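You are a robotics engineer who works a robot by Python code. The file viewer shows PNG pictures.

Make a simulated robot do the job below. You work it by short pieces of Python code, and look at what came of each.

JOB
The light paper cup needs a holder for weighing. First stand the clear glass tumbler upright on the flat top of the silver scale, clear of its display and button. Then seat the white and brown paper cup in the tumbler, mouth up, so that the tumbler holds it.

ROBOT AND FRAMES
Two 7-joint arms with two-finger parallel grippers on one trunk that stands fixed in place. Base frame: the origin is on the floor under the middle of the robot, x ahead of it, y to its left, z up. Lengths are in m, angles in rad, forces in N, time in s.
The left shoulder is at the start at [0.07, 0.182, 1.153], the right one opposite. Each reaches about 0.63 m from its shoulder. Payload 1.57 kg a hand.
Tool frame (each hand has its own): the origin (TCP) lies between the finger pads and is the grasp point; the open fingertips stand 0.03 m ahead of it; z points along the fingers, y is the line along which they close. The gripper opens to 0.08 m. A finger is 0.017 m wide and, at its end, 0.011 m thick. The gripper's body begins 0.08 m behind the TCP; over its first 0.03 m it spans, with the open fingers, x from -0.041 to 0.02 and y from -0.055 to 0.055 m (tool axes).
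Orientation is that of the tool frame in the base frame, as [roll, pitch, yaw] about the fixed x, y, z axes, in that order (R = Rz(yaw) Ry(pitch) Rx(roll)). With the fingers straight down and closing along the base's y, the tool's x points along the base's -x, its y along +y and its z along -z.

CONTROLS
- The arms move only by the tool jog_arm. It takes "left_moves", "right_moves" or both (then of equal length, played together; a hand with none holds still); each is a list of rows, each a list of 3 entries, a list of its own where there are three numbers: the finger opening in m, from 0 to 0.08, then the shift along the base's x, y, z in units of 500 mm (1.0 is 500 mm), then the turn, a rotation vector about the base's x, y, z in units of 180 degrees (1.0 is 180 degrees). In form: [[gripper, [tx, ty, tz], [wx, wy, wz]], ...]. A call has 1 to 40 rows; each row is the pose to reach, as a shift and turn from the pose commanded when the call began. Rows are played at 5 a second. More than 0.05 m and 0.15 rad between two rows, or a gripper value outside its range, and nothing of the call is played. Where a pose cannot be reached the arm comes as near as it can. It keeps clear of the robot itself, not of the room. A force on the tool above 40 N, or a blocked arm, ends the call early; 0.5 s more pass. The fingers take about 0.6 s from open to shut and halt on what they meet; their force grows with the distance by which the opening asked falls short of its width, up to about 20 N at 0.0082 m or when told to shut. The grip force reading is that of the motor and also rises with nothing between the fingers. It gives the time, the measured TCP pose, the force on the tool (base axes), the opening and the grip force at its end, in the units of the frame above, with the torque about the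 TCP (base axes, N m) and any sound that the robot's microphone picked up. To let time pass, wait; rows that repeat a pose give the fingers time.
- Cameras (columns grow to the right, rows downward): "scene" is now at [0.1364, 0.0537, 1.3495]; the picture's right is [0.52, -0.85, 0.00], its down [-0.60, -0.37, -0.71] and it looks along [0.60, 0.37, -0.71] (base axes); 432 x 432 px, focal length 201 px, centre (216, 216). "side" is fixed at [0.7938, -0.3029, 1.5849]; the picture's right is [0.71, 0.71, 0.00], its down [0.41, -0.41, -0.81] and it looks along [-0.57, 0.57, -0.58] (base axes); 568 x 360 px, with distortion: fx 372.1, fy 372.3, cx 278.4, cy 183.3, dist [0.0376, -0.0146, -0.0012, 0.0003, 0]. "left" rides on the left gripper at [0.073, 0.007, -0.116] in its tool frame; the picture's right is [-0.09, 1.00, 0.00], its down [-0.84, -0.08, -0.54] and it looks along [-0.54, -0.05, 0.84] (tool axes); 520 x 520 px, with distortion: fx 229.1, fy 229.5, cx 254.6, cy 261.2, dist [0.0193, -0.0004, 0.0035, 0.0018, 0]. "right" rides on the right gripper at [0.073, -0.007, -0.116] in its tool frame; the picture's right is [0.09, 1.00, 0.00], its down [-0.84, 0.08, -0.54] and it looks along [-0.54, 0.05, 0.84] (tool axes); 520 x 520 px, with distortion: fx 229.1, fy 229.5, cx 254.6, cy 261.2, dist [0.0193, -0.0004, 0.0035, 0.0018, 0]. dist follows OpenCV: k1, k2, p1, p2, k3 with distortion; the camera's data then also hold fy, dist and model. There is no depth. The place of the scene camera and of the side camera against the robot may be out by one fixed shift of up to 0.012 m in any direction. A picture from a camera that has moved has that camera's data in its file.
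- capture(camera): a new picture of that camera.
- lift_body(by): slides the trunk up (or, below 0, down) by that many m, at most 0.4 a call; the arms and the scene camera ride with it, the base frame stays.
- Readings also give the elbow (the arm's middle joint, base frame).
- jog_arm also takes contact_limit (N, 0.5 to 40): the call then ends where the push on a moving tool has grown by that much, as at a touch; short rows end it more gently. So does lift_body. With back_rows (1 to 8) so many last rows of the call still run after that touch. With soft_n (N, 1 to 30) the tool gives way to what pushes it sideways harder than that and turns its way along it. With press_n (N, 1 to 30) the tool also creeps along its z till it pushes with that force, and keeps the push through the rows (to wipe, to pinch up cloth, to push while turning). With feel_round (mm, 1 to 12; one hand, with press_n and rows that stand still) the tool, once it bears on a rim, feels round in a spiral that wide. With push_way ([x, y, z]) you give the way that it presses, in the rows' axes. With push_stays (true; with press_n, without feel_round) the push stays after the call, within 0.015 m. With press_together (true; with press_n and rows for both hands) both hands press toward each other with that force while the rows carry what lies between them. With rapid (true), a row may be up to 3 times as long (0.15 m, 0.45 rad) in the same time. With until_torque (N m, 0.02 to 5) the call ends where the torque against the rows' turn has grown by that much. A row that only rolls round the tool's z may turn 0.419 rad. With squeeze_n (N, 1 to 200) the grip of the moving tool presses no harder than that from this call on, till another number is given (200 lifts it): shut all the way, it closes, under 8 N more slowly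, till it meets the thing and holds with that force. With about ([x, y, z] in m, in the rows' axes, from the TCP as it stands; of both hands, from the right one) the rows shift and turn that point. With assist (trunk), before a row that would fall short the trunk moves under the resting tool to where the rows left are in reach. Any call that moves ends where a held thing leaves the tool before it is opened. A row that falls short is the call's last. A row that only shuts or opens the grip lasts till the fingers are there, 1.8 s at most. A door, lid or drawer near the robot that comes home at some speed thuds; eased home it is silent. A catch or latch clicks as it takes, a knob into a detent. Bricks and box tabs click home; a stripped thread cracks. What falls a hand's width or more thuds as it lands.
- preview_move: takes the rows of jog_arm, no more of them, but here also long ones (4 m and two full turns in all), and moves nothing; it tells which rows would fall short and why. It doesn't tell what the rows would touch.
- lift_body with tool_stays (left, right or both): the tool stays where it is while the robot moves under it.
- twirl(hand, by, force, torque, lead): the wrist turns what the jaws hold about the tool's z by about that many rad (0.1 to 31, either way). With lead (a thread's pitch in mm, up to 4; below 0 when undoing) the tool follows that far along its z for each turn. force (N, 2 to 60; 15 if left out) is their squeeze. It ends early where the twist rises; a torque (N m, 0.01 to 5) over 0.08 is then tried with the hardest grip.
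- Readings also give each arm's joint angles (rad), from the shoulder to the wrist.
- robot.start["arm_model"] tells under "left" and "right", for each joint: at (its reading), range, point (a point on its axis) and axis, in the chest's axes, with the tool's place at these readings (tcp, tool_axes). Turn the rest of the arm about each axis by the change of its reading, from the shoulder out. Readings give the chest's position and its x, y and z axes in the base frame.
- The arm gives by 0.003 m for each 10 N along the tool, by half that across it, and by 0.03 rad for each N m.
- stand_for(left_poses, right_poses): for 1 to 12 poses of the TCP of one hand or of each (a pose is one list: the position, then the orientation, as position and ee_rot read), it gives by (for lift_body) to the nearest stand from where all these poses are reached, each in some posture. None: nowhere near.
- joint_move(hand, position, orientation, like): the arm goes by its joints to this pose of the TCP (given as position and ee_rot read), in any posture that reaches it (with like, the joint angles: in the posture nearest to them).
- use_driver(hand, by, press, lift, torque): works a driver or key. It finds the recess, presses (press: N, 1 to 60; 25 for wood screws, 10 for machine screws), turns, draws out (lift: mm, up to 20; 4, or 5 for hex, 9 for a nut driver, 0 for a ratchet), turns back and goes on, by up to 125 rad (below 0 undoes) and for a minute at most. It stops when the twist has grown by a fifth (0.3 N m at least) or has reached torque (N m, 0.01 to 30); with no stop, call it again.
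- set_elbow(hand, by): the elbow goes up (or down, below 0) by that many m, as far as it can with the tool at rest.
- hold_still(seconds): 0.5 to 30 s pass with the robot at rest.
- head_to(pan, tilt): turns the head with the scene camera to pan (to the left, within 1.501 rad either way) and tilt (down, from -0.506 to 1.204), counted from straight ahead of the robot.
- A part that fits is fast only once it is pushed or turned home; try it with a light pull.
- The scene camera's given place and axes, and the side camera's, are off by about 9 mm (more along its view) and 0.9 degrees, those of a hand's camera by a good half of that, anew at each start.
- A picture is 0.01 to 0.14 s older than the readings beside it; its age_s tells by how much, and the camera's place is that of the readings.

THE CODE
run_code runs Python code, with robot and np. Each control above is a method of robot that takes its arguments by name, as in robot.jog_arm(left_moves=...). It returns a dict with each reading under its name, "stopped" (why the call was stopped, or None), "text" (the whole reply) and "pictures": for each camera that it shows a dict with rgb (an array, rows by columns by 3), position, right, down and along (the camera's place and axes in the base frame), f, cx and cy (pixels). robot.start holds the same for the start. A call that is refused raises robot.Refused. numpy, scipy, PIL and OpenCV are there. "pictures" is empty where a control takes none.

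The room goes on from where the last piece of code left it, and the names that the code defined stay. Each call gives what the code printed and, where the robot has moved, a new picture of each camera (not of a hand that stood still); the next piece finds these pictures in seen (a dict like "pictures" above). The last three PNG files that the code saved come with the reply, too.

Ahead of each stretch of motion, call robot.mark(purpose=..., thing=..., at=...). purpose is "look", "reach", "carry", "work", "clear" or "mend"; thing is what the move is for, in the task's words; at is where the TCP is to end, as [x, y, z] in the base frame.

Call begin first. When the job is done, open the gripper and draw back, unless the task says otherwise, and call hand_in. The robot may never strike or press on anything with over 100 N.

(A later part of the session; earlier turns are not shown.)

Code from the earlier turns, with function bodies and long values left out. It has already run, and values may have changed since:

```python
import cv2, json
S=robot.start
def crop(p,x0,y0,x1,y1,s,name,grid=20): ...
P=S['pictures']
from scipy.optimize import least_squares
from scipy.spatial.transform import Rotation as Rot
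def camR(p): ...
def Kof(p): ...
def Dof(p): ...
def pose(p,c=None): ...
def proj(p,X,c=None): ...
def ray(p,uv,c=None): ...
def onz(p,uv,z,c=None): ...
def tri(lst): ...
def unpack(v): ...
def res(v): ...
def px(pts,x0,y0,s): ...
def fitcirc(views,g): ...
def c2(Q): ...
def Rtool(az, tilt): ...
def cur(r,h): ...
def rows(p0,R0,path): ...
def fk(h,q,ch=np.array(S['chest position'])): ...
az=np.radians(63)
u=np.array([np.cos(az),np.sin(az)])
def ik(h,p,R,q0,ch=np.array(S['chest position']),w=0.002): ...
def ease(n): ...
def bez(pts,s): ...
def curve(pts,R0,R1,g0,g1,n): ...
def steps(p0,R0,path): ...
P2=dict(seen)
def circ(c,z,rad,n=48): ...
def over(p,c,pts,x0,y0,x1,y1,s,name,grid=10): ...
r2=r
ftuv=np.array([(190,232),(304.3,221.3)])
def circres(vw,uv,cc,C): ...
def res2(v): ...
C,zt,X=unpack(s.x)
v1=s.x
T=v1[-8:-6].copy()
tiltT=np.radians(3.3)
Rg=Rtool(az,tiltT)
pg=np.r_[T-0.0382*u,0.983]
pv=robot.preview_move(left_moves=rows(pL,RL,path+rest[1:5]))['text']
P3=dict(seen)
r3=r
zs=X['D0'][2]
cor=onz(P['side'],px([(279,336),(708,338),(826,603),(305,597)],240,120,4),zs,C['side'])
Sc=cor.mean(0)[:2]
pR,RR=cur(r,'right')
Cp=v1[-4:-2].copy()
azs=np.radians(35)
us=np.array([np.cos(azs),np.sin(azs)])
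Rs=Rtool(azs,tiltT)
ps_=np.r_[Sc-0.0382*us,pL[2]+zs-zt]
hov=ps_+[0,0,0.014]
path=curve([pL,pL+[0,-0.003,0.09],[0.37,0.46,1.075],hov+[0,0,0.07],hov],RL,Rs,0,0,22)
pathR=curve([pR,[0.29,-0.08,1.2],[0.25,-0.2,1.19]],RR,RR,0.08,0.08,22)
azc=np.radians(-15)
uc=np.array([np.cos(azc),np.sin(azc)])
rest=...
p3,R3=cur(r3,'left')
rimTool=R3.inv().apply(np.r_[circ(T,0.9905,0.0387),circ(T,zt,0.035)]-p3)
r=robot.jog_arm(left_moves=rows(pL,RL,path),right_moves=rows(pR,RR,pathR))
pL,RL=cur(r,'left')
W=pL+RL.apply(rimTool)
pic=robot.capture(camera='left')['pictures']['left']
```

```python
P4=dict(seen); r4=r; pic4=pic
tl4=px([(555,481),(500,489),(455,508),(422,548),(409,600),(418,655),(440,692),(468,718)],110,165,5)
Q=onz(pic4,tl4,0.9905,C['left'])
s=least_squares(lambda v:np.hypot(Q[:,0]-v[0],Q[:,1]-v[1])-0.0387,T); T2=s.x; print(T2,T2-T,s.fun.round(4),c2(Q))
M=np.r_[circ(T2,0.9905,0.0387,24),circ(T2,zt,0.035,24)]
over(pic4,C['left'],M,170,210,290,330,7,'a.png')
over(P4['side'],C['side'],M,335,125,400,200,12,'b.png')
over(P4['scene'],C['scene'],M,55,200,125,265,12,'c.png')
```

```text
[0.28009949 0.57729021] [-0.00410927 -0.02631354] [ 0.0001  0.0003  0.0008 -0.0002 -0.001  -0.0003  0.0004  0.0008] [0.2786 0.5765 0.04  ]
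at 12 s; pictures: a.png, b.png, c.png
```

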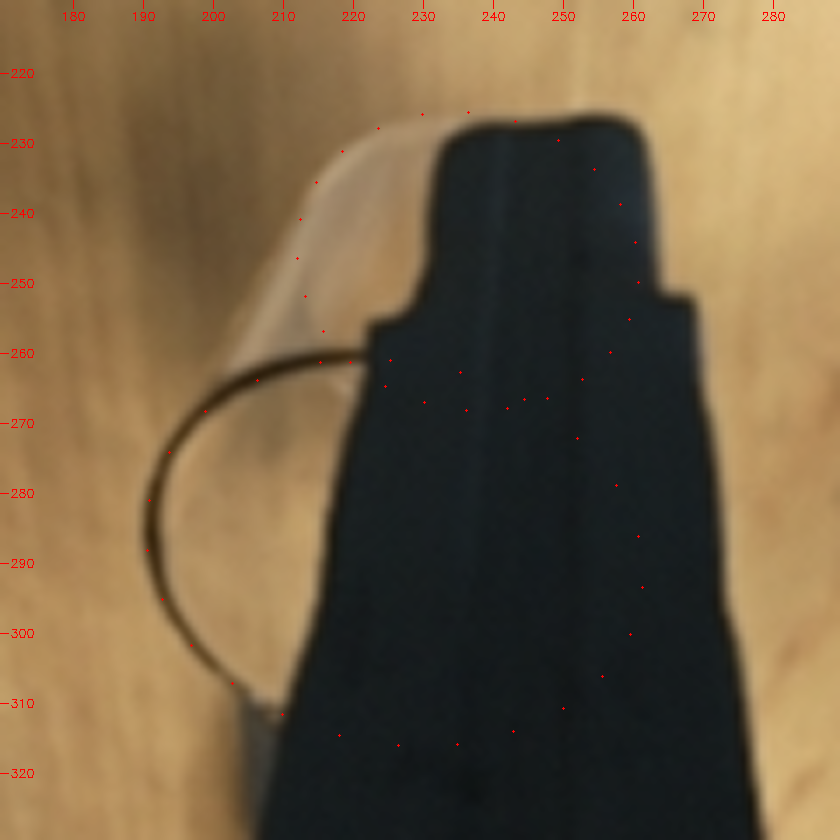

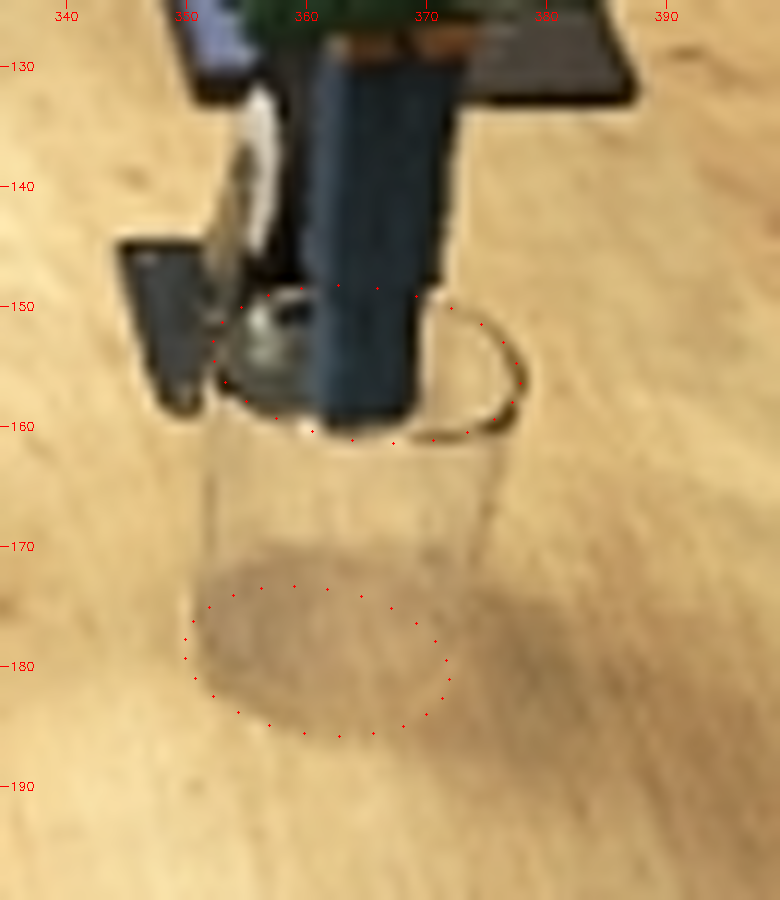

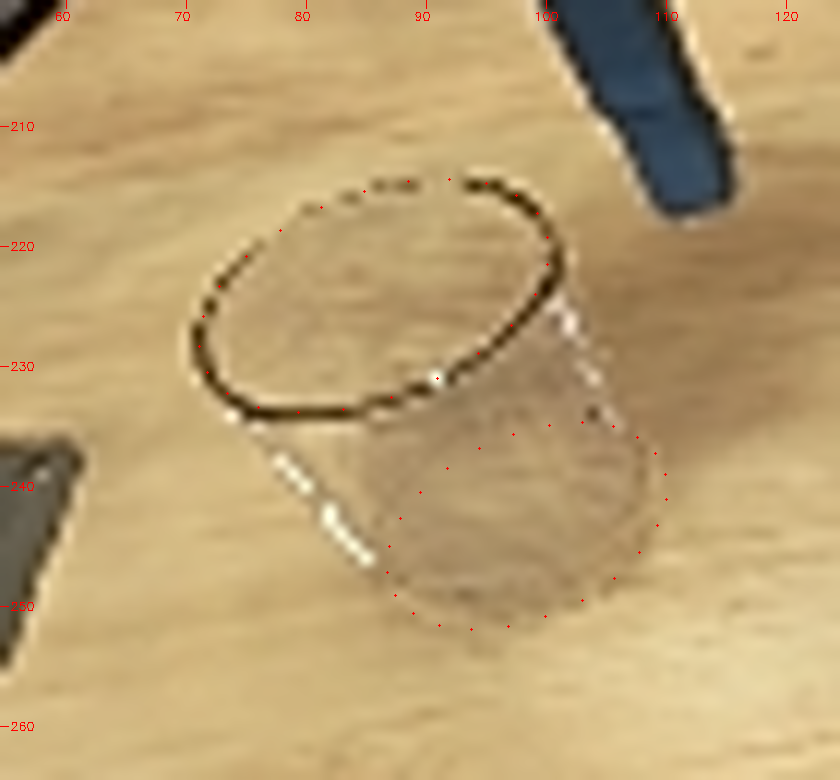

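```python
def Rside(az,pit):
    a=np.array([np.cos(az),np.sin(az),0]); up=np.array([0,0,1.])
    z=a*np.cos(pit)-up*np.sin(pit); x=a*np.sin(pit)+up*np.cos(pit)
    return Rot.from_matrix(np.c_[x,np.cross(z,x),z])
pL,RL=cur(r,'left'); pR,RR=cur(r,'right')
az2=np.radians(55); a2=np.array([np.cos(az2),np.sin(az2)]); pit=np.radians(35)
Rg2=Rside(az2,pit); pg2=np.r_[T2,zt+0.044]; pre2=np.r_[T2-0.07*a2,zt+0.050]
path=curve([pL,[0.26,0.48,1.06],[0.215,0.485,0.97],pre2],RL,Rg2,0.0,0.08,21)
path=[(min(0.08,0.008*(i+1)),p,R) for i,(g,p,R) in enumerate(path)]
pathR=curve([pR,[0.25,-0.2,1.19]],RR,RR,0.08,0.08,21)
def fingers(g): return np.array([[x,s*(g/2+t),z] for x in(-.011,.011) for s in(-1,1) for z in np.linspace(-.08,.03,12) for t in(0,0.011+0.12*(0.03-z))])
def clearT(g,p,R,c,top,rad=0.04):
    W=p+R.apply(fingers(g)); d=np.maximum(np.hypot(W[:,0]-c[0],W[:,1]-c[1])-rad,0); h=np.maximum(W[:,2]-top,0)
    return np.hypot(d,h).min().round(3),W[:,2].min().round(3)
print(steps(pL,RL,path)); print([tuple(map(float,clearT(g,p,R,T2,0.991))) for g,p,R in path])
az3=np.radians(25); a3=np.array([np.cos(az3),np.sin(az3)]); Rs2=Rside(az3,pit); ps2=np.r_[Sc,zs+0.044]
rest=[(0.08,pg2,Rg2),(0,pg2+[0,0,0.07],Rg2),(0,ps2+[0,0,0.05],Rs2),(0,ps2,Rs2),(0.08,np.r_[Sc-0.08*a3,zs+0.06],Rs2),
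(0.05,np.array([0.40,0.2,1.08]),Rot.from_rotvec(0.5*(Rtool(azc,0.12)*Rs2.inv()).as_rotvec())*Rs2),
(0.03,np.r_[Cp-0.05*uc,1.08],Rtool(azc,0.12)),(0.03,np.r_[Cp-0.044*uc,1.015],Rtool(azc,0.12)),(0.0,np.r_[Cp-0.06*uc,1.12],Rtool(azc,0.12)),(0,np.r_[Sc-0.044*us,1.17],Rtool(azs,0.12)),(0,np.r_[Sc-0.044*us,1.06],Rtool(azs,0.12))]
print(robot.preview_move(left_moves=rows(pL,RL,path+rest),right_moves=rows(pR,RR,pathR+[pathR[-1]]*len(rest)))['text'])
q=np.array(r['left_joint angles']); ch=np.array(r['chest position'])
for g,p,R in path[2::3]+rest:
    q,e=ik('left',p,R,q,ch); print(p.round(3),q.round(2),round(e,4),fk('left',q,ch)[2][3].round(3))
```

```text
(np.float64(0.01206714848570431), 0.11352983607652736)
[(0.056, 1.033), (0.054, 1.032), (0.052, 1.03), (0.048, 1.027), (0.043, 1.021), (0.037, 1.014), (0.03, 1.005), (0.023, 0.995), (0.016, 0.985), (0.009, 0.975), (0.007, 0.965), (0.002, 0.956), (0.007, 0.948), (0.012, 0.94), (0.015, 0.934), (0.016, 0.928), (0.017, 0.924), (0.017, 0.922), (0.017, 0.921), (0.016, 0.921), (0.016, 0.921)]
left hand would fall short: row 28, 29, 30, 31, 32 (row 28: joint 7 at its end (1 is at the shoulder); short by 0.128 m and 0.768 rad; another posture of the arm reaches the last pose; with assist the robot looks for a place from which the rows are in reach)
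[0.313 0.494 1.063] [ 1.65  1.48 -1.48  1.16 -1.65  1.63 -0.89] 0.0 [0.112 0.399 1.24 ]
[0.286 0.489 1.051] [ 1.66  1.79 -1.55  1.57 -1.64  1.42 -0.55] 0.0 [0.045 0.401 1.233]
[0.259 0.488 1.027] [ 1.7   2.08 -1.72  1.89 -1.8   1.13 -0.19] 0.0 [-0.016  0.384  1.22 ]
[0.241 0.492 0.998] [ 1.86  2.31 -1.99  2.06 -2.15  0.94  0.18] 0.0 [-0.052  0.359  1.188]
[0.233 0.502 0.97 ] [ 2.17  2.54 -2.24  2.09 -2.58  0.9   0.45] 0.0 [-0.062  0.321  1.127]
[0.236 0.515 0.951] [ 2.26  2.57 -2.38  2.01 -2.86  0.82  0.82] 0.0085 [-0.053  0.315  1.111]
[0.24  0.52  0.947] [ 2.31  2.57 -2.38  1.96 -2.86  0.82  0.86] 0.0176 [-0.047  0.315  1.104]
[0.28  0.577 0.941] [ 2.75  2.57 -2.4   1.58 -2.86  0.76  0.51] 0.0042 [0.019 0.315 1.067]
[0.28  0.577 1.011] [ 2.7   2.48 -2.27  1.81 -2.79  1.04  0.53] 0.0 [0.015 0.331 1.082]
[0.46  0.357 1.022] [ 2.97  2.57 -2.57  2.07 -2.46  1.12  0.16] 0.0755 [0.059 0.312 1.057]
[0.46  0.357 0.972] [ 2.97  2.57 -2.57  1.91 -2.36  1.06  0.02] 0.0894 [0.059 0.312 1.057]
[0.388 0.323 0.988] [ 2.64  2.57 -2.57  2.33 -2.56  1.09  0.39] 0.0618 [0.003 0.312 1.07 ]
[0.4  0.2  1.08] [ 2.29  1.14 -2.31  2.32 -1.99  1.01  0.51] 0.0001 [0.16  0.374 1.294]
[0.444 0.008 1.08 ] [ 1.83  0.02 -1.78  0.99 -1.31  1.45 -0.89] 0.0002 [0.283 0.165 1.286]
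[0.45  0.007 1.015] [ 1.68 -0.01 -1.86  0.95 -1.39  1.31 -0.89] 0.0 [0.288 0.16  1.252]
[0.435 0.011 1.12 ] [ 1.93  0.04 -1.74  1.01 -1.26  1.54 -0.88] 0.0 [0.277 0.169 1.307]
[0.424 0.332 1.17 ] [ 2.14  0.84 -1.89  1.04 -1.39  1.77 -0.8 ] 0.0 [0.211 0.331 1.316]
[0.424 0.332 1.06 ] [ 1.91  0.98 -1.96  1.31 -1.46  1.45 -0.67] 0.0 [0.204 0.353 1.273]
at 12 s; pictures: scene, side
```

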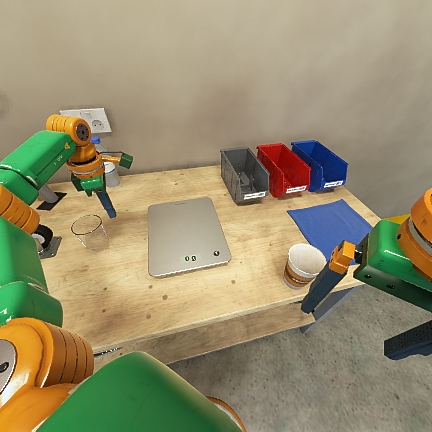

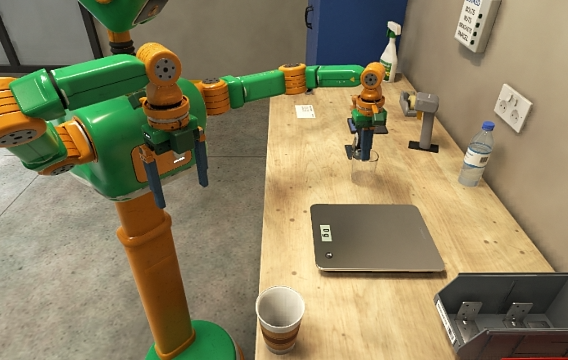

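```python
def mid(Ra,Rb,s): return Rot.from_rotvec(s*(Rb*Ra.inv()).as_rotvec())*Ra
def plan(az2d,pitd,az3d,n=22):
    az2=np.radians(az2d); a2=np.array([np.cos(az2),np.sin(az2)]); pit=np.radians(pitd)
    Rg2=Rside(az2,pit); pg2=np.r_[T2,zt+0.044]; pre2=np.r_[T2-0.07*a2,zt+0.050]
    back=T2-0.11*a2
    path=curve([pL,np.r_[(pL[:2]+back)/2-0.01*a2,1.055],np.r_[back,0.975],pre2],RL,Rg2,0.0,0.08,n)
    path=[(min(0.08,0.0045*(i+1)),p,R) for i,(g,p,R) in enumerate(path)]
    az3=np.radians(az3d); a3=np.array([np.cos(az3),np.sin(az3)]); Rs2=Rside(az3,pit); ps2=np.r_[Sc,zs+0.044]
    Rc=Rtool(azc,0.12)
    rest=[(0.08,pg2,Rg2),(0,pg2+[0,0,0.07],Rg2),(0,ps2+[0,0,0.05],Rs2),(0,ps2,Rs2),(0.08,np.r_[Sc-0.07*a3,zs+0.06],Rs2),
    (0.05,np.array([0.43,0.17,1.06]),mid(Rs2,Rc,0.5)),
    (0.03,np.r_[Cp-0.05*uc,1.08],Rc),(0.03,np.r_[Cp-0.044*uc,1.015],Rc),(0.0,np.r_[Cp-0.06*uc,1.12],Rc),(0,np.r_[Sc-0.044*us,1.17],Rtool(azs,0.12)),(0,np.r_[Sc-0.044*us,1.06],Rtool(azs,0.12))]
    return path,rest
pathR=curve([pR,[0.25,-0.2,1.19]],RR,RR,0.08,0.08,22)
for cfg in [(60,45,25),(75,45,25),(75,45,40),(90,45,40),(75,35,35),(90,35,40),(75,50,30)]:
    path,rest=plan(*cfg)
    print(cfg,np.round(steps(pL,RL,path),3),min(clearT(g,p,R,T2,0.991)[0] for g,p,R in path))
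    print('  ',robot.preview_move(left_moves=rows(pL,RL,path+rest),right_moves=rows(pR,RR,pathR+[pathR[-1]]*len(rest)))['text'])
    q=np.array(r['left_joint angles']); qs=[]
    for g,p,R in path+rest[:4]:
        q,e=ik('left',p,R,q,ch); qs.append(q)
    qs=np.array(qs); print('   maxq2',qs[:,1].max().round(2),'grasp',qs[22].round(2),'place',qs[-1].round(2))
```

```text
(60, 45, 25) [0.011 0.109] 0.006
   every row is in reach
   maxq2 2.27 grasp [ 2.65  2.27 -2.57  1.55 -2.74  0.95  0.87] place [ 1.7   1.14 -2.28  1.77 -2.64  0.83  1.72]
(75, 45, 25) [0.01  0.123] 0.008
   every row is in reach
   maxq2 1.97 grasp [ 1.66  1.56 -2.38  1.51 -2.57  0.88  1.95] place [ 1.55  1.18 -2.07  1.77 -2.64  0.87  1.63]
(75, 45, 40) [0.01  0.123] 0.008
   every row is in reach
   maxq2 1.97 grasp [ 1.66  1.56 -2.38  1.51 -2.57  0.88  1.95] place [ 1.52  1.03 -2.04  1.72 -2.56  1.12  1.84]
(90, 45, 40) [0.01  0.138] 0.009
   every row is in reach
   maxq2 1.8 grasp [ 1.32  1.41 -2.    1.37 -2.39  1.08  2.04] place [ 1.39  1.06 -1.86  1.72 -2.59  1.16  1.77]
(75, 35, 35) [0.01  0.126] 0.006
   left hand would fall short: row 17, 26, 29, 30, 31, 32 (row 17: joint 5 at its end (1 is at the shoulder); short by 0.009 m and 0.105 rad; another posture of the arm reaches the last pose; with assist the robot looks for a place from which the rows are in reach)
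   maxq2 2.57 grasp [-1.15  1.9   0.01  1.57 -2.75  0.91  2.61] place [-1.15  2.57  0.12  1.83 -2.79  0.91  2.71]
(90, 35, 40) [0.01  0.139] 0.007
   every row is in reach
   maxq2 1.84 grasp [ 1.28  1.33 -2.08  1.4  -2.57  1.18  2.28] place [ 1.36  1.02 -1.96  1.77 -2.86  1.25  2.  ]
(75, 50, 30) [0.01  0.122] 0.009
   every row is in reach
   maxq2 1.94 grasp [ 1.6   1.58 -2.25  1.46 -2.39  0.85  1.76] place [ 1.52  1.14 -1.98  1.71 -2.45  0.95  1.54]
at 12 s; pictures: scene, side
```

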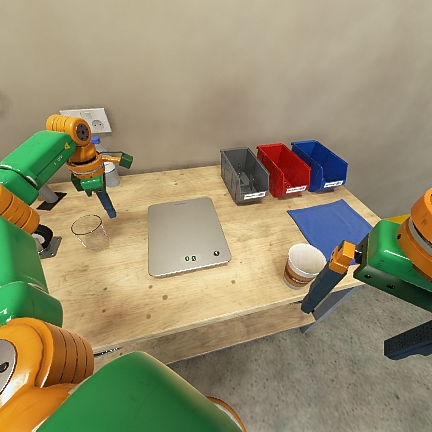

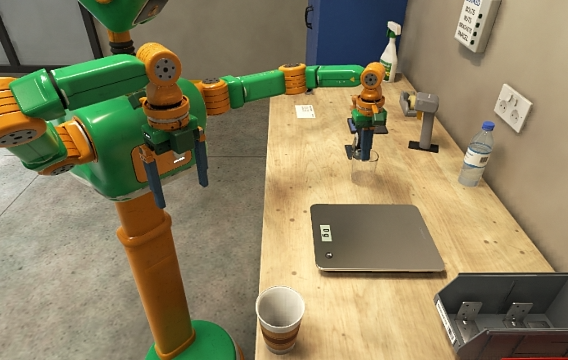

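```python
path,rest=plan(80,45,30)
cl=[clearT(g,p,R,T2,0.991) for g,p,R in path]; print([tuple(map(float,c)) for c in cl])
pv=robot.preview_move(left_moves=rows(pL,RL,path+rest),right_moves=rows(pR,RR,pathR+[pathR[-1]]*len(rest)))['text']; print(pv)
if pv.startswith('every') and min(c[0] for c in cl)>=0.007:
    robot.mark(purpose='mend',thing='clear glass tumbler',at=rest[0][1].tolist())
    r=robot.jog_arm(left_moves=rows(pL,RL,path),right_moves=rows(pR,RR,pathR)); print(r['text']); print(path[-1][1],path[-1][2].as_euler('xyz'))
    cmd=(path[-1][1],path[-1][2])
```

```text
[(0.056, 1.033), (0.056, 1.032), (0.054, 1.03), (0.052, 1.027), (0.048, 1.023), (0.043, 1.016), (0.038, 1.009), (0.031, 1.0), (0.026, 0.991), (0.021, 0.982), (0.015, 0.973), (0.01, 0.964), (0.008, 0.955), (0.009, 0.947), (0.011, 0.939), (0.013, 0.932), (0.015, 0.926), (0.017, 0.923), (0.017, 0.92), (0.017, 0.919), (0.017, 0.918), (0.017, 0.918)]
every row is in reach
time_s: 17.0
left_position: [0.2698, 0.5084, 0.9463]
left_ee_rot: [-3.137, -0.782, 1.395]
left_contact_force: [0.2, -0.5, 0.3]
left_wrist_torque: [0.03, 0.01, 0.0]
left_width: 0.08
left_grasp_force: 0.1
left_joint angles: [1.428, 1.569, -2.105, 1.873, -2.616, 1.262, 2.171]
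left_elbow: [0.0862, 0.4005, 1.2187]
right_position: [0.2493, -0.2012, 1.1894]
right_ee_rot: [3.141, -0.002, 3.141]
right_contact_force: [0.3, -1.3, 0.5]
right_wrist_torque: [0.03, -0.04, 0.0]
right_width: 0.08
right_grasp_force: 0.1
right_joint angles: [2.363, 1.089, -1.613, 2.124, -0.883, 1.915, -1.99]
right_elbow: [0.1552, -0.3662, 1.3185]
left joints allow a turn about the tool's z of: [5.061, -0.698]
right joints allow a turn about the tool's z of: [5.236, -1.047]
trunk travel left (down, up): [-0.871, 0.069]
chest position: [0.0019, 0.0008, 1.2336]
chest axes: [[1.0, 0.0, -0.0015], [0.0, 1.0, -0.0009], [0.0015, 0.0009, 1.0]]
head pan, tilt: [0.546, 0.785]
[0.26794412 0.50835367 0.94719269] [ 3.14159265 -0.78539816  1.3962634 ]
at 17 s; pictures: scene, right, left, side
```

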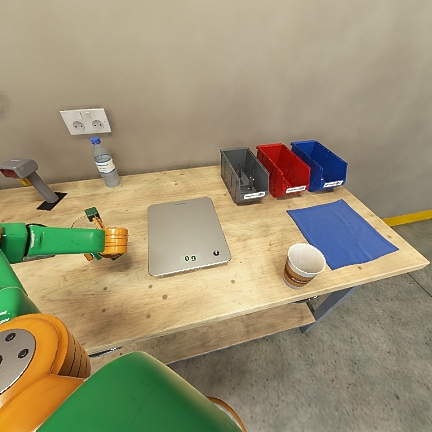

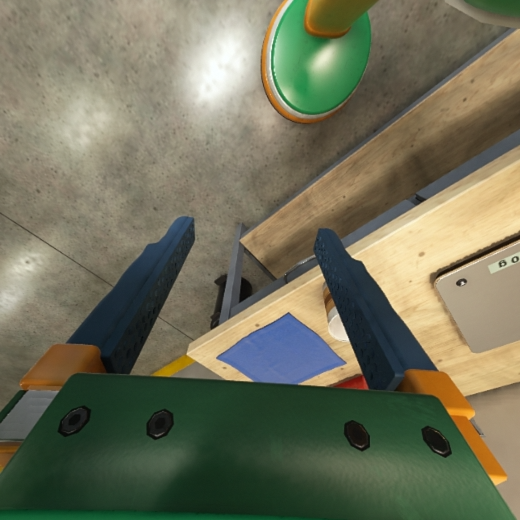

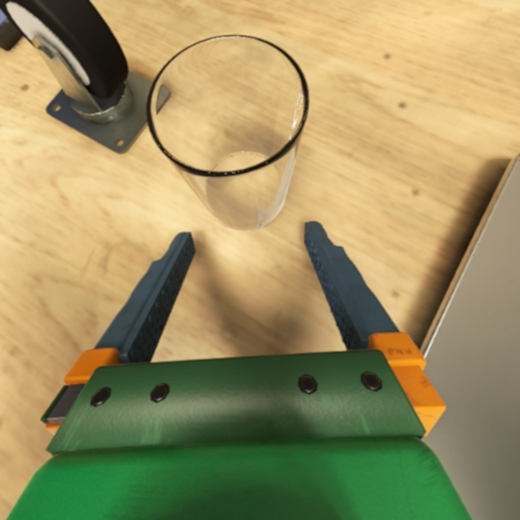

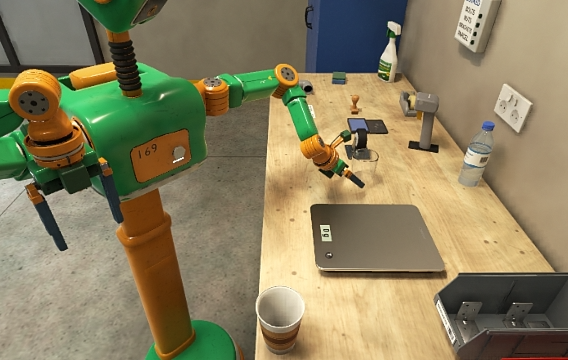

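```python
P5=dict(seen); r5=r; p5,R5=cur(r,'left')
M=np.r_[circ(T2,0.9905,0.0387),circ(T2,zt,0.035),p5+R5.apply([[0.0085,-0.04,0.03],[0.0085,0.04,0.03]])]
over(P5['left'],C['left'],M,130,20,340,260,4,'a.png')
for k in ('K8',): print(proj(P5['left'],X[k],C['left']))
crop(P5['left'],340,20,520,220,4,'b.png')
crop(pic4,80,60,520,260,2,'c.png')
for k in X: print(k,proj(pic4,X[k],C['left']).round(1))
```

```text
[[413.28958071 195.01839308]]
K1 [[485.9  79.6]]
K2 [[423.2 124.1]]
K3 [[500.3 134.9]]
K4 [[ 791.  -514.5]]
K5 [[ 784.1 -858.4]]
K6 [[363.5 229.6]]
K7 [[-49551.7 174426.3]]
K8 [[174.8 149.4]]
B [[ 596.9 -468.8]]
D0 [[458.6 -84. ]]
at 17 s; pictures: a.png, b.png, c.png
```

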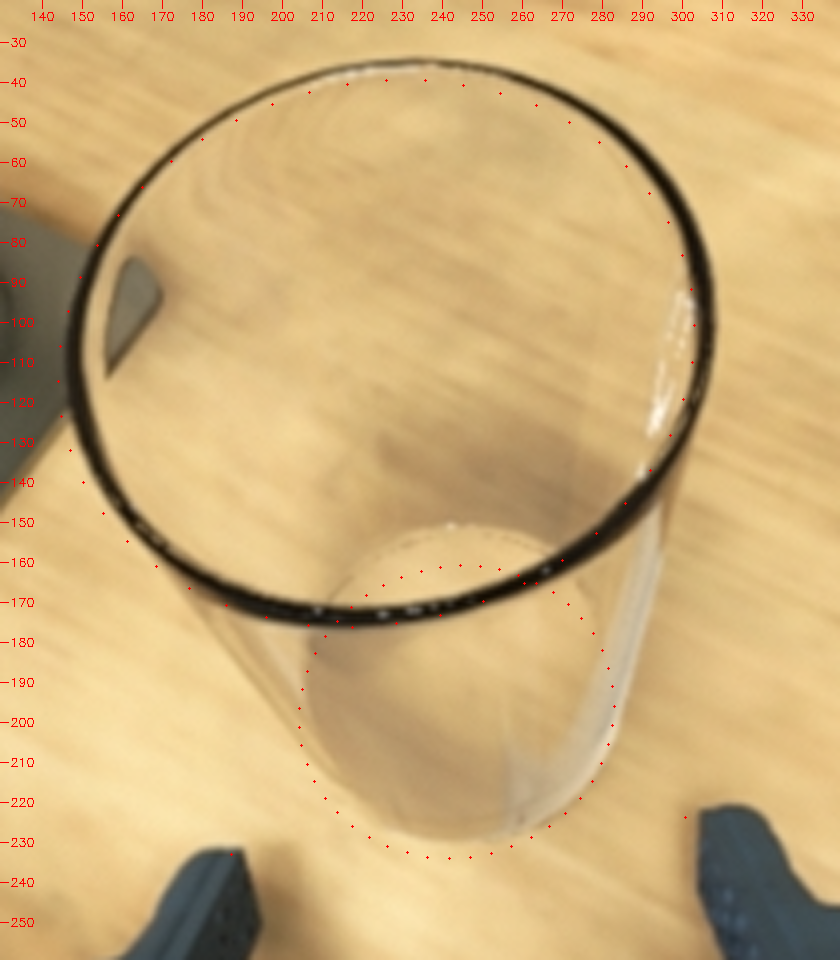

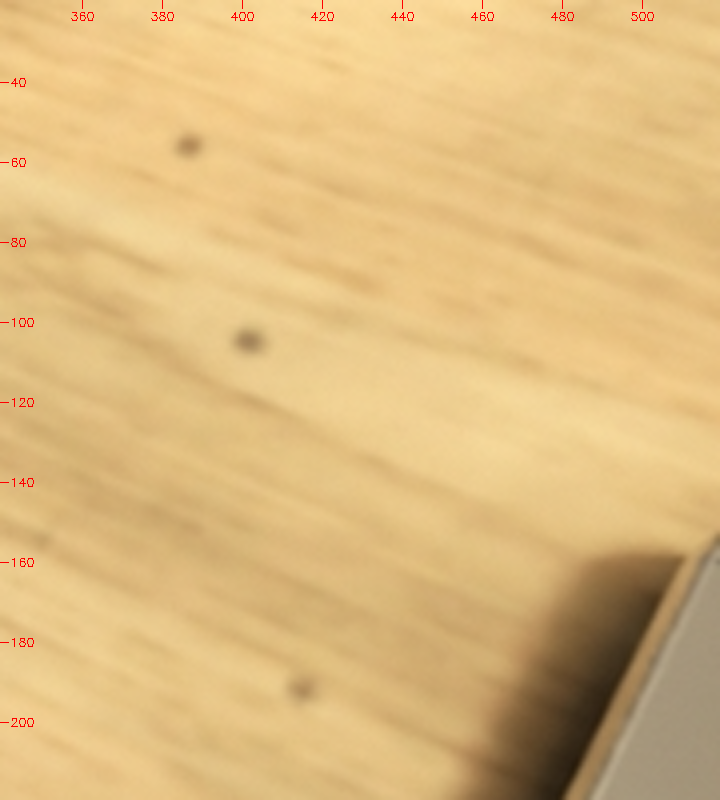

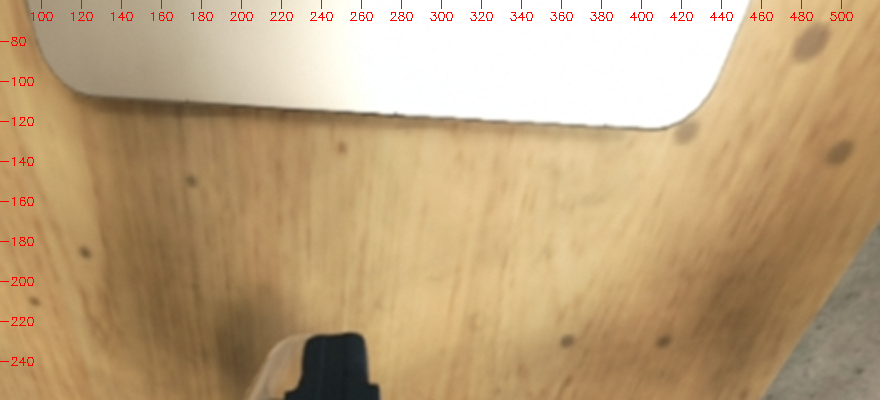

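```python
pT=dict(P5['left']); pT.update(position=np.array([0.073,0.007,-0.116]))
Rn=np.mean([camR(pp)@cur(rr_,'left')[1].as_matrix() for pp,rr_ in((P['left'],S),(P2['left'],r2),(P3['left'],r3),(pic4,r4),(P5['left'],r5))],0)
print([cur(rr_,'left')[1].inv().apply(pp['position']-cur(rr_,'left')[0]).round(4).tolist() for pp,rr_ in((P['left'],S),(P2['left'],r2),(P3['left'],r3),(pic4,r4),(P5['left'],r5))])
pT.update(right=Rn[0],down=Rn[1],along=Rn[2])
g=cv2.cvtColor(P5['left']['rgb'],cv2.COLOR_RGB2GRAY).astype(float)
crop(P5['left'],80,330,400,420,4,'a.png',10)
crop(P5['left'],150,205,350,285,6,'b.png',10)
from scipy.ndimage import map_coordinates
rim5=[]
for a in np.linspace(0,2*np.pi,36,endpoint=False):
    rr_=np.arange(58,90,0.25); xs=227+rr_*np.cos(a); ys=104+rr_*np.sin(a); v=map_coordinates(g,[ys,xs],order=1)
    if v.min()<45 and xs[-1]>150 or v.min()<25:
        w=np.maximum(v.min()+25-v,0); rim5.append(((xs*w).sum()/w.sum(),(ys*w).sum()/w.sum()))
rim5=np.array(rim5); print(len(rim5))
bot5=px([(330,785),(380,826),(445,841),(520,830),(575,797),(608,750)],130,20,4)
Rc5=mid(R5,cmd[1],0.5)
def rs(v):
    c=v[:6]; out=list(c[:3]/0.004)+list(c[3:]/0.007)
    out+=list((proj(pT,[[0.0085,-0.04,0.03],[0.0085,0.04,0.03]],c)-ftuv).ravel()/[0.4,1.5,0.4,1.5])
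    Rc,tc=pose(pT,c); pw=dict(pT); Mx=Rc@Rc5.as_matrix().T; pw.update(position=Rc5.apply(tc),right=Mx[0],down=Mx[1],along=Mx[2])
    Q=onz(pw,rim5,v[8]); out+=list((np.hypot(*(Q[:,:2]-v[6:8]).T)-v[9])/0.0004)
    Q=onz(pw,bot5,v[8]-0.093+0.002); out+=list((np.hypot(*(Q[:,:2]-v[6:8]).T)-v[10])/0.0007)
    out.append((v[8]-(0.9905-0.9467))/0.0015)
    return np.array(out)
s=least_squares(rs,np.r_[C['left'],0.012,0.069,0.044,0.0387,0.035],loss='soft_l1'); print(s.cost,s.x.round(4)); cT=s.x[:6]
a2=np.array([np.cos(np.radians(80)),np.sin(np.radians(80))]); l2=np.array([-a2[1],a2[0]])
dT=s.x[6:8]; print('ahead',dT@a2,'left',dT@l2)
```

```text
[[0.0719, 0.0077, -0.1157], [0.0741, 0.0063, -0.1151], [0.0743, 0.0057, -0.1164], [0.0745, 0.0063, -0.1128], [0.074, 0.0089, -0.1133]]
16
3.9261849381335487 [ 0.0038 -0.0013 -0.0019  0.0038 -0.0047 -0.0009  0.01    0.0696  0.0428
  0.039   0.0342]
ahead 0.0703105362759335 left 0.002254754135130205
at 17 s; pictures: a.png, b.png
```

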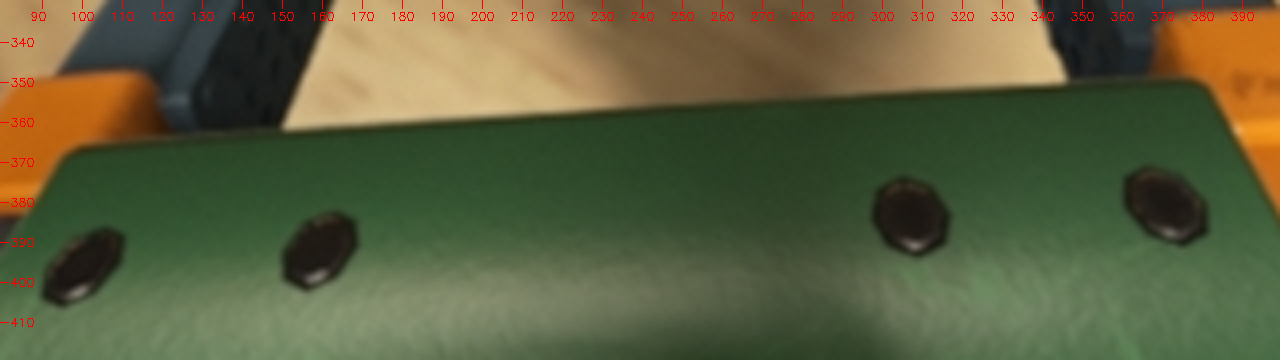

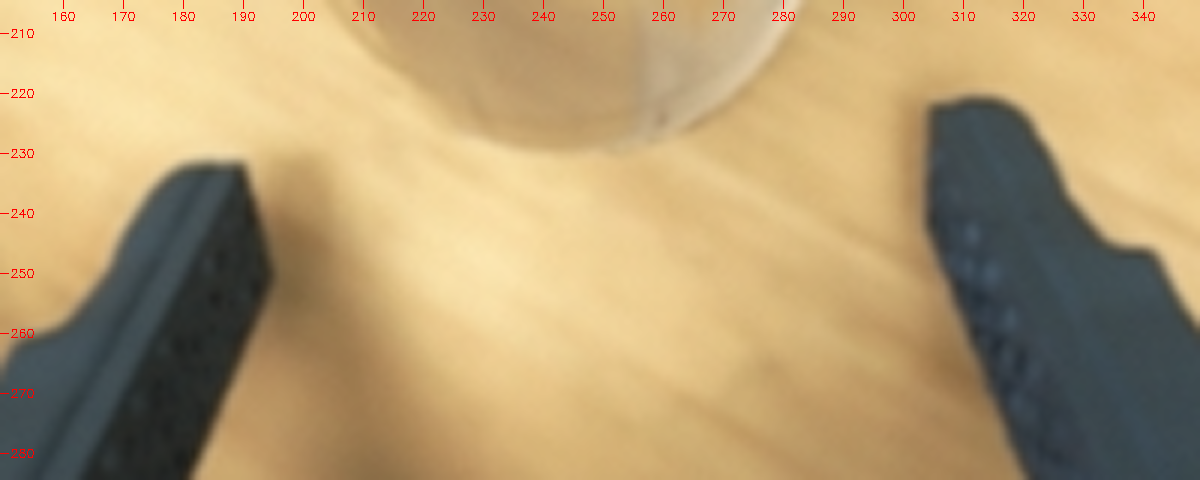

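```python
def go(path,**kw):
    global r,cmd
    r=robot.jog_arm(left_moves=rows(cmd[0],cmd[1],path),**kw)
    print('\n'.join(l for l in r['text'].split('\n') if not l.startswith(('right','trunk','chest a','head'))))
    cmd=(np.array(path[-1][1]),path[-1][2]) if r['stopped'] is None else cur(r,'left')
    return r
p0=cmd[0]; tg=p0+np.r_[dT,-0.004]
path=curve([p0,p0+np.r_[0.012*a2+0.003*l2,-0.004],p0+np.r_[0.04*a2+0.0022*l2,-0.004],tg],cmd[1],cmd[1],0.08,0.08,10)
robot.mark(purpose='reach',thing='clear glass tumbler',at=tg.tolist())
go(path,contact_limit=3); print(tg)
```

```text
time_s: 20.4
left_position: [0.279, 0.5773, 0.9421]
left_ee_rot: [-3.137, -0.782, 1.397]
left_contact_force: [-1.7, 0.3, -0.1]
left_wrist_torque: [-0.04, 0.01, 0.0]
left_width: 0.08
left_grasp_force: 0.1
left_joint angles: [1.395, 1.52, -2.08, 1.482, -2.501, 0.962, 1.969]
left_elbow: [0.0978, 0.3999, 1.2191]
left joints allow a turn about the tool's z of: [4.887, -1.047]
chest position: [0.0018, 0.001, 1.2336]
[0.27793292 0.57798756 0.94319269]
at 20 s; pictures: scene, left, side
```

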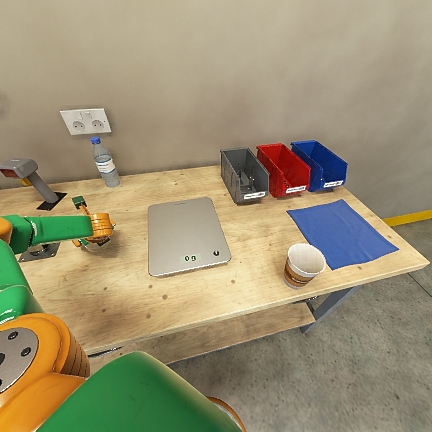

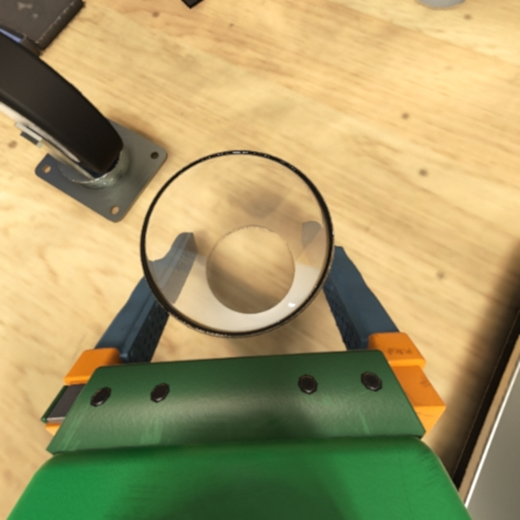

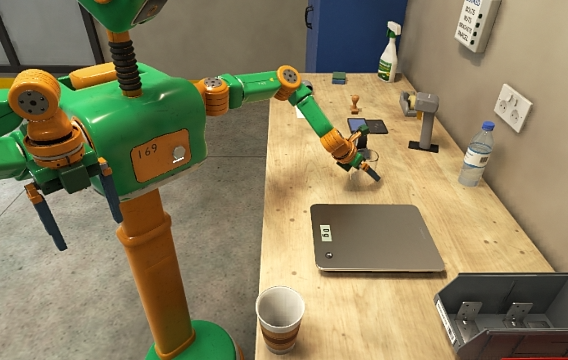

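```python
P6=dict(seen)
def handcam(pic,p,R):
    Rc,tc=pose(pT,cT); pw=dict(pic); Mx=Rc@R.as_matrix().T; pw.update(position=p+R.apply(tc),right=Mx[0],down=Mx[1],along=Mx[2]); return pw
def darkring(pic,c,r0,r1,thr=50):
    g=cv2.cvtColor(pic['rgb'],cv2.COLOR_RGB2GRAY).astype(float); out=[]
    for a in np.linspace(0,2*np.pi,36,endpoint=False):
        rr_=np.arange(r0,r1,0.25); xs=c[0]+rr_*np.cos(a); ys=c[1]+rr_*np.sin(a); v=map_coordinates(g,[ys,xs],order=1)
        if v.min()<thr:
            w=np.maximum(v.min()+25-v,0); out.append(((xs*w).sum()/w.sum(),(ys*w).sum()/w.sum()))
    return np.array(out)
def rel(pic): return c2(onz(handcam(pic,np.zeros(3),cmd[1]),darkring(pic,(237,243),80,104),0.047))
print('rim vs TCP',rel(P6['left']))
pgrip=cmd[0].copy()
go([(0,cmd[0],cmd[1])],squeeze_n=200); print('rim vs TCP',rel(r['pictures']['left']))
robot.mark(purpose='carry',thing='clear glass tumbler',at=np.r_[Sc,pgrip[2]+zs-zt].tolist())
if r['stopped'] is None and r['left_width']>0.065:
    go(curve([cmd[0],cmd[0]+[0,0,0.015]],cmd[1],cmd[1],0,0,3)); print('rim vs TCP',rel(r['pictures']['left']))
```

```text
rim vs TCP [-0.0006  0.0007  0.0384]
time_s: 21.8
left_position: [0.2789, 0.5778, 0.9416]
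left_ee_rot: [-3.137, -0.78, 1.397]
left_contact_force: [0.7, 0.4, 0.2]
left_mean force: [-0.18, 0.08, 0.03]
left_wrist_torque: [0.09, -0.03, 0.03]
left_width: 0.0745
left_grasp_force: 20.4
left_joint angles: [1.393, 1.52, -2.079, 1.48, -2.499, 0.962, 1.969]
left_elbow: [0.0978, 0.3999, 1.2191]
left joints allow a turn about the tool's z of: [4.887, -1.047]
chest position: [0.0013, 0.0022, 1.2346]
Traceback (most recent call last):
  File "code24", line 15, in <module>
    go([(0,cmd[0],cmd[1])],squeeze_n=200); print('rim vs TCP',rel(r['pictures']['left']))
                                                                  ~~~~~~~~~~~~~^^^^^^^^
KeyError: 'left'
at 22 s; pictures: scene, left, side
```

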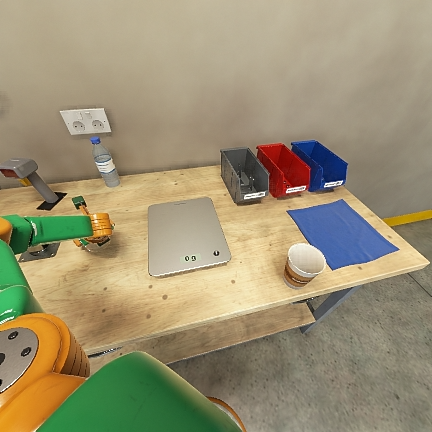

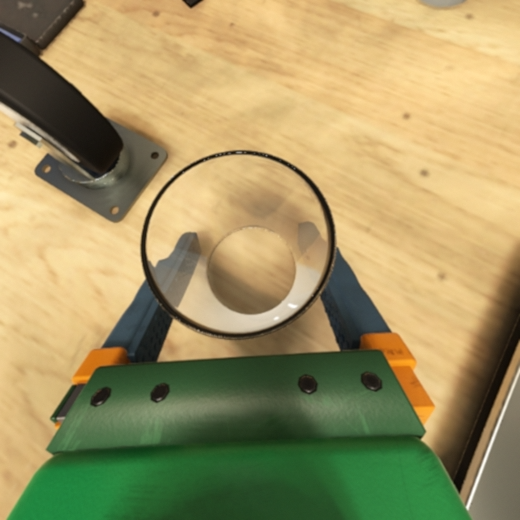

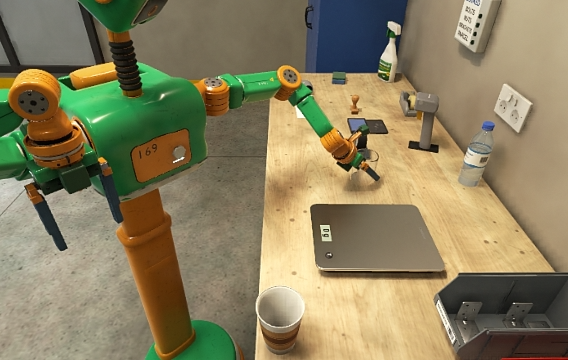

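```python
P7=dict(seen); print('rim vs TCP',rel(P7['left']))
robot.mark(purpose='carry',thing='clear glass tumbler',at=np.r_[Sc,pgrip[2]+zs-zt].tolist())
go(curve([cmd[0],cmd[0]+[0,0,0.016]],cmd[1],cmd[1],0,0,3))
pic=robot.capture(camera='left')['pictures']['left']; print('rim vs TCP',rel(pic))
```

```text
rim vs TCP [-0.0001  0.0002  0.0386]
time_s: 22.7
left_position: [0.2801, 0.5781, 0.957]
left_ee_rot: [-3.134, -0.778, 1.394]
left_contact_force: [0.3, 0.5, -2.3]
left_wrist_torque: [0.01, -0.02, 0.02]
left_width: 0.0745
left_grasp_force: 20.4
left_joint angles: [1.433, 1.573, -2.032, 1.532, -2.484, 1.019, 1.89]
left_elbow: [0.0897, 0.4002, 1.2208]
left joints allow a turn about the tool's z of: [4.887, -1.047]
chest position: [0.0013, 0.0023, 1.2346]
rim vs TCP [-0.0001  0.0002  0.0386]
at 23 s; pictures: scene, left, side
```

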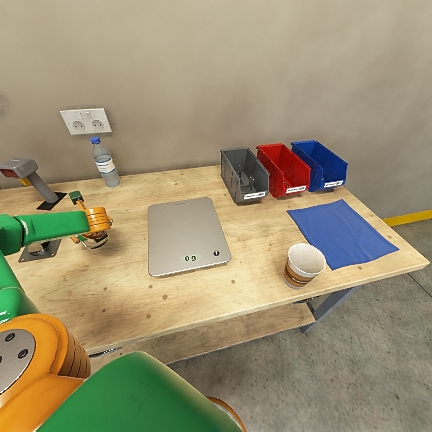

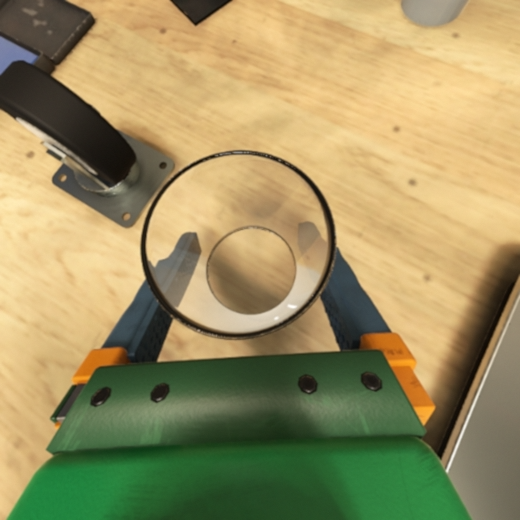

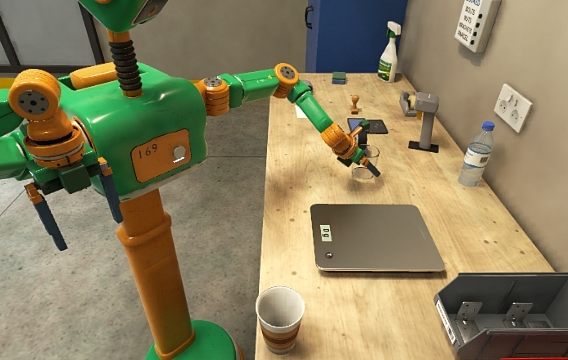

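```python
az3=np.radians(30); a3=np.array([np.cos(az3),np.sin(az3)]); Rs2=Rside(az3,np.radians(45))
ps2=np.r_[Sc,pgrip[2]+zs-zt]; hov=ps2+[0,0,0.007]
p0=cmd[0]
path=curve([p0,p0+[0.005,-0.005,0.06],[0.38,0.47,1.015],hov+[-0.005,0.005,0.05],hov],cmd[1],Rs2,0,0,18)
print(steps(*cmd,path)); print(np.array([p for g,p,R in path]).round(3).tolist())
pv=robot.preview_move(left_moves=rows(*cmd,path+rest[3:]))['text']; print(pv)
if pv.startswith('every'):
    robot.mark(purpose='carry',thing='clear glass tumbler',at=ps2.tolist())
    go(path)
    pic=robot.capture(camera='left')['pictures']['left']; rl=rel(pic); print('rim vs TCP',rl)
    if r['stopped'] is None and np.hypot(*rl[:2])<0.002 and abs(rl[2]-0.0386)<0.0008:
        go([(0,hov-[0,0,d],Rs2) for d in (0.002,0.004,0.0055,0.007,0.0085,0.01)],contact_limit=2.2)
        print(ps2)
```

```text
(np.float64(0.03076816089082482), 0.06464182414793843)
[[0.278, 0.578, 0.961], [0.279, 0.577, 0.967], [0.282, 0.573, 0.975], [0.289, 0.566, 0.985], [0.301, 0.553, 0.995], [0.317, 0.535, 1.002], [0.335, 0.515, 1.008], [0.354, 0.492, 1.012], [0.373, 0.468, 1.014], [0.392, 0.445, 1.015], [0.411, 0.422, 1.015], [0.427, 0.401, 1.012], [0.441, 0.383, 1.008], [0.451, 0.369, 1.001], [0.457, 0.362, 0.994], [0.459, 0.358, 0.987], [0.46, 0.357, 0.983], [0.46, 0.357, 0.981]]
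left hand would fall short: row 22, 23, 24, 25 (row 22: joint 2, 6 at its end (1 is at the shoulder); short by 0.085 m and 2.618 rad; another posture of the arm reaches the last pose; with assist the robot looks for a place from which the rows are in reach)
at 23 s; pictures: scene, side
```

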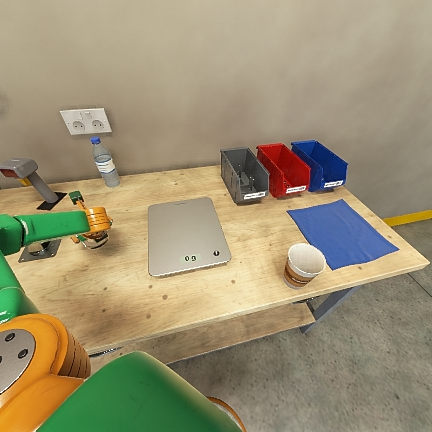

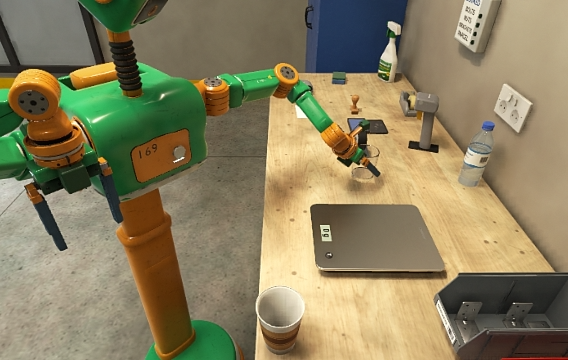

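```python
def rows(p0,R0,path):
    out=[]; last=np.zeros(3)
    for g,p,R in path:
        w=(R*R0.inv()).as_rotvec(); n=np.linalg.norm(w)
        if n>1.5:
            w2=w*(1-2*np.pi/n)
            if np.linalg.norm(w2-last)<np.linalg.norm(w-last): w=w2
        last=w; out.append([float(g),((np.array(p)-p0)/0.5).tolist(),(w/np.pi).tolist()])
    return out
pv=robot.preview_move(left_moves=rows(*cmd,path+rest[3:]))['text']; print(pv)
if pv.startswith('every'):
    robot.mark(purpose='carry',thing='clear glass tumbler',at=ps2.tolist())
    go(path)
    pic=robot.capture(camera='left')['pictures']['left']; rl=rel(pic); print('rim vs TCP',rl)
    if r['stopped'] is None and np.hypot(*rl[:2])<0.002 and abs(rl[2]-0.0386)<0.0008:
        go([(0,hov-[0,0,d],Rs2) for d in (0.002,0.004,0.0055,0.007,0.0085,0.01)],contact_limit=2.2)
        print(ps2)
```

```text
every row is in reach
time_s: 26.9
left_position: [0.4611, 0.3564, 0.9787]
left_ee_rot: [-3.141, -0.783, 0.526]
left_contact_force: [0.3, 0.4, -2.0]
left_wrist_torque: [0.01, 0.0, -0.01]
left_width: 0.0746
left_grasp_force: 19.7
left_joint angles: [1.504, 1.161, -1.97, 1.785, -2.599, 0.998, 1.646]
left_elbow: [0.1733, 0.3755, 1.2193]
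left joints allow a turn about the tool's z of: [4.887, -1.571]
chest position: [0.0033, 0.0018, 1.2335]
rim vs TCP [0.0001 0.0001 0.0386]
time_s: 28.8
left_position: [0.4624, 0.356, 0.9704]
left_ee_rot: [-3.137, -0.783, 0.522]
left_contact_force: [-1.0, -1.1, -1.6]
left_wrist_torque: [0.03, 0.03, -0.03]
left_width: 0.0745
left_grasp_force: 19.8
left_joint angles: [1.477, 1.148, -1.972, 1.77, -2.621, 0.988, 1.67]
left_elbow: [0.1754, 0.3719, 1.2161]
left joints allow a turn about the tool's z of: [4.887, -1.571]
chest position: [0.0032, 0.0015, 1.2335]
stopped in row 6 (left hand): the force on the tool changed by as much as was asked; the commanded pose now lies on the row's line, as far along as the tool got
[0.46037405 0.35694916 0.97394849]
at 29 s; pictures: scene, left, side
```

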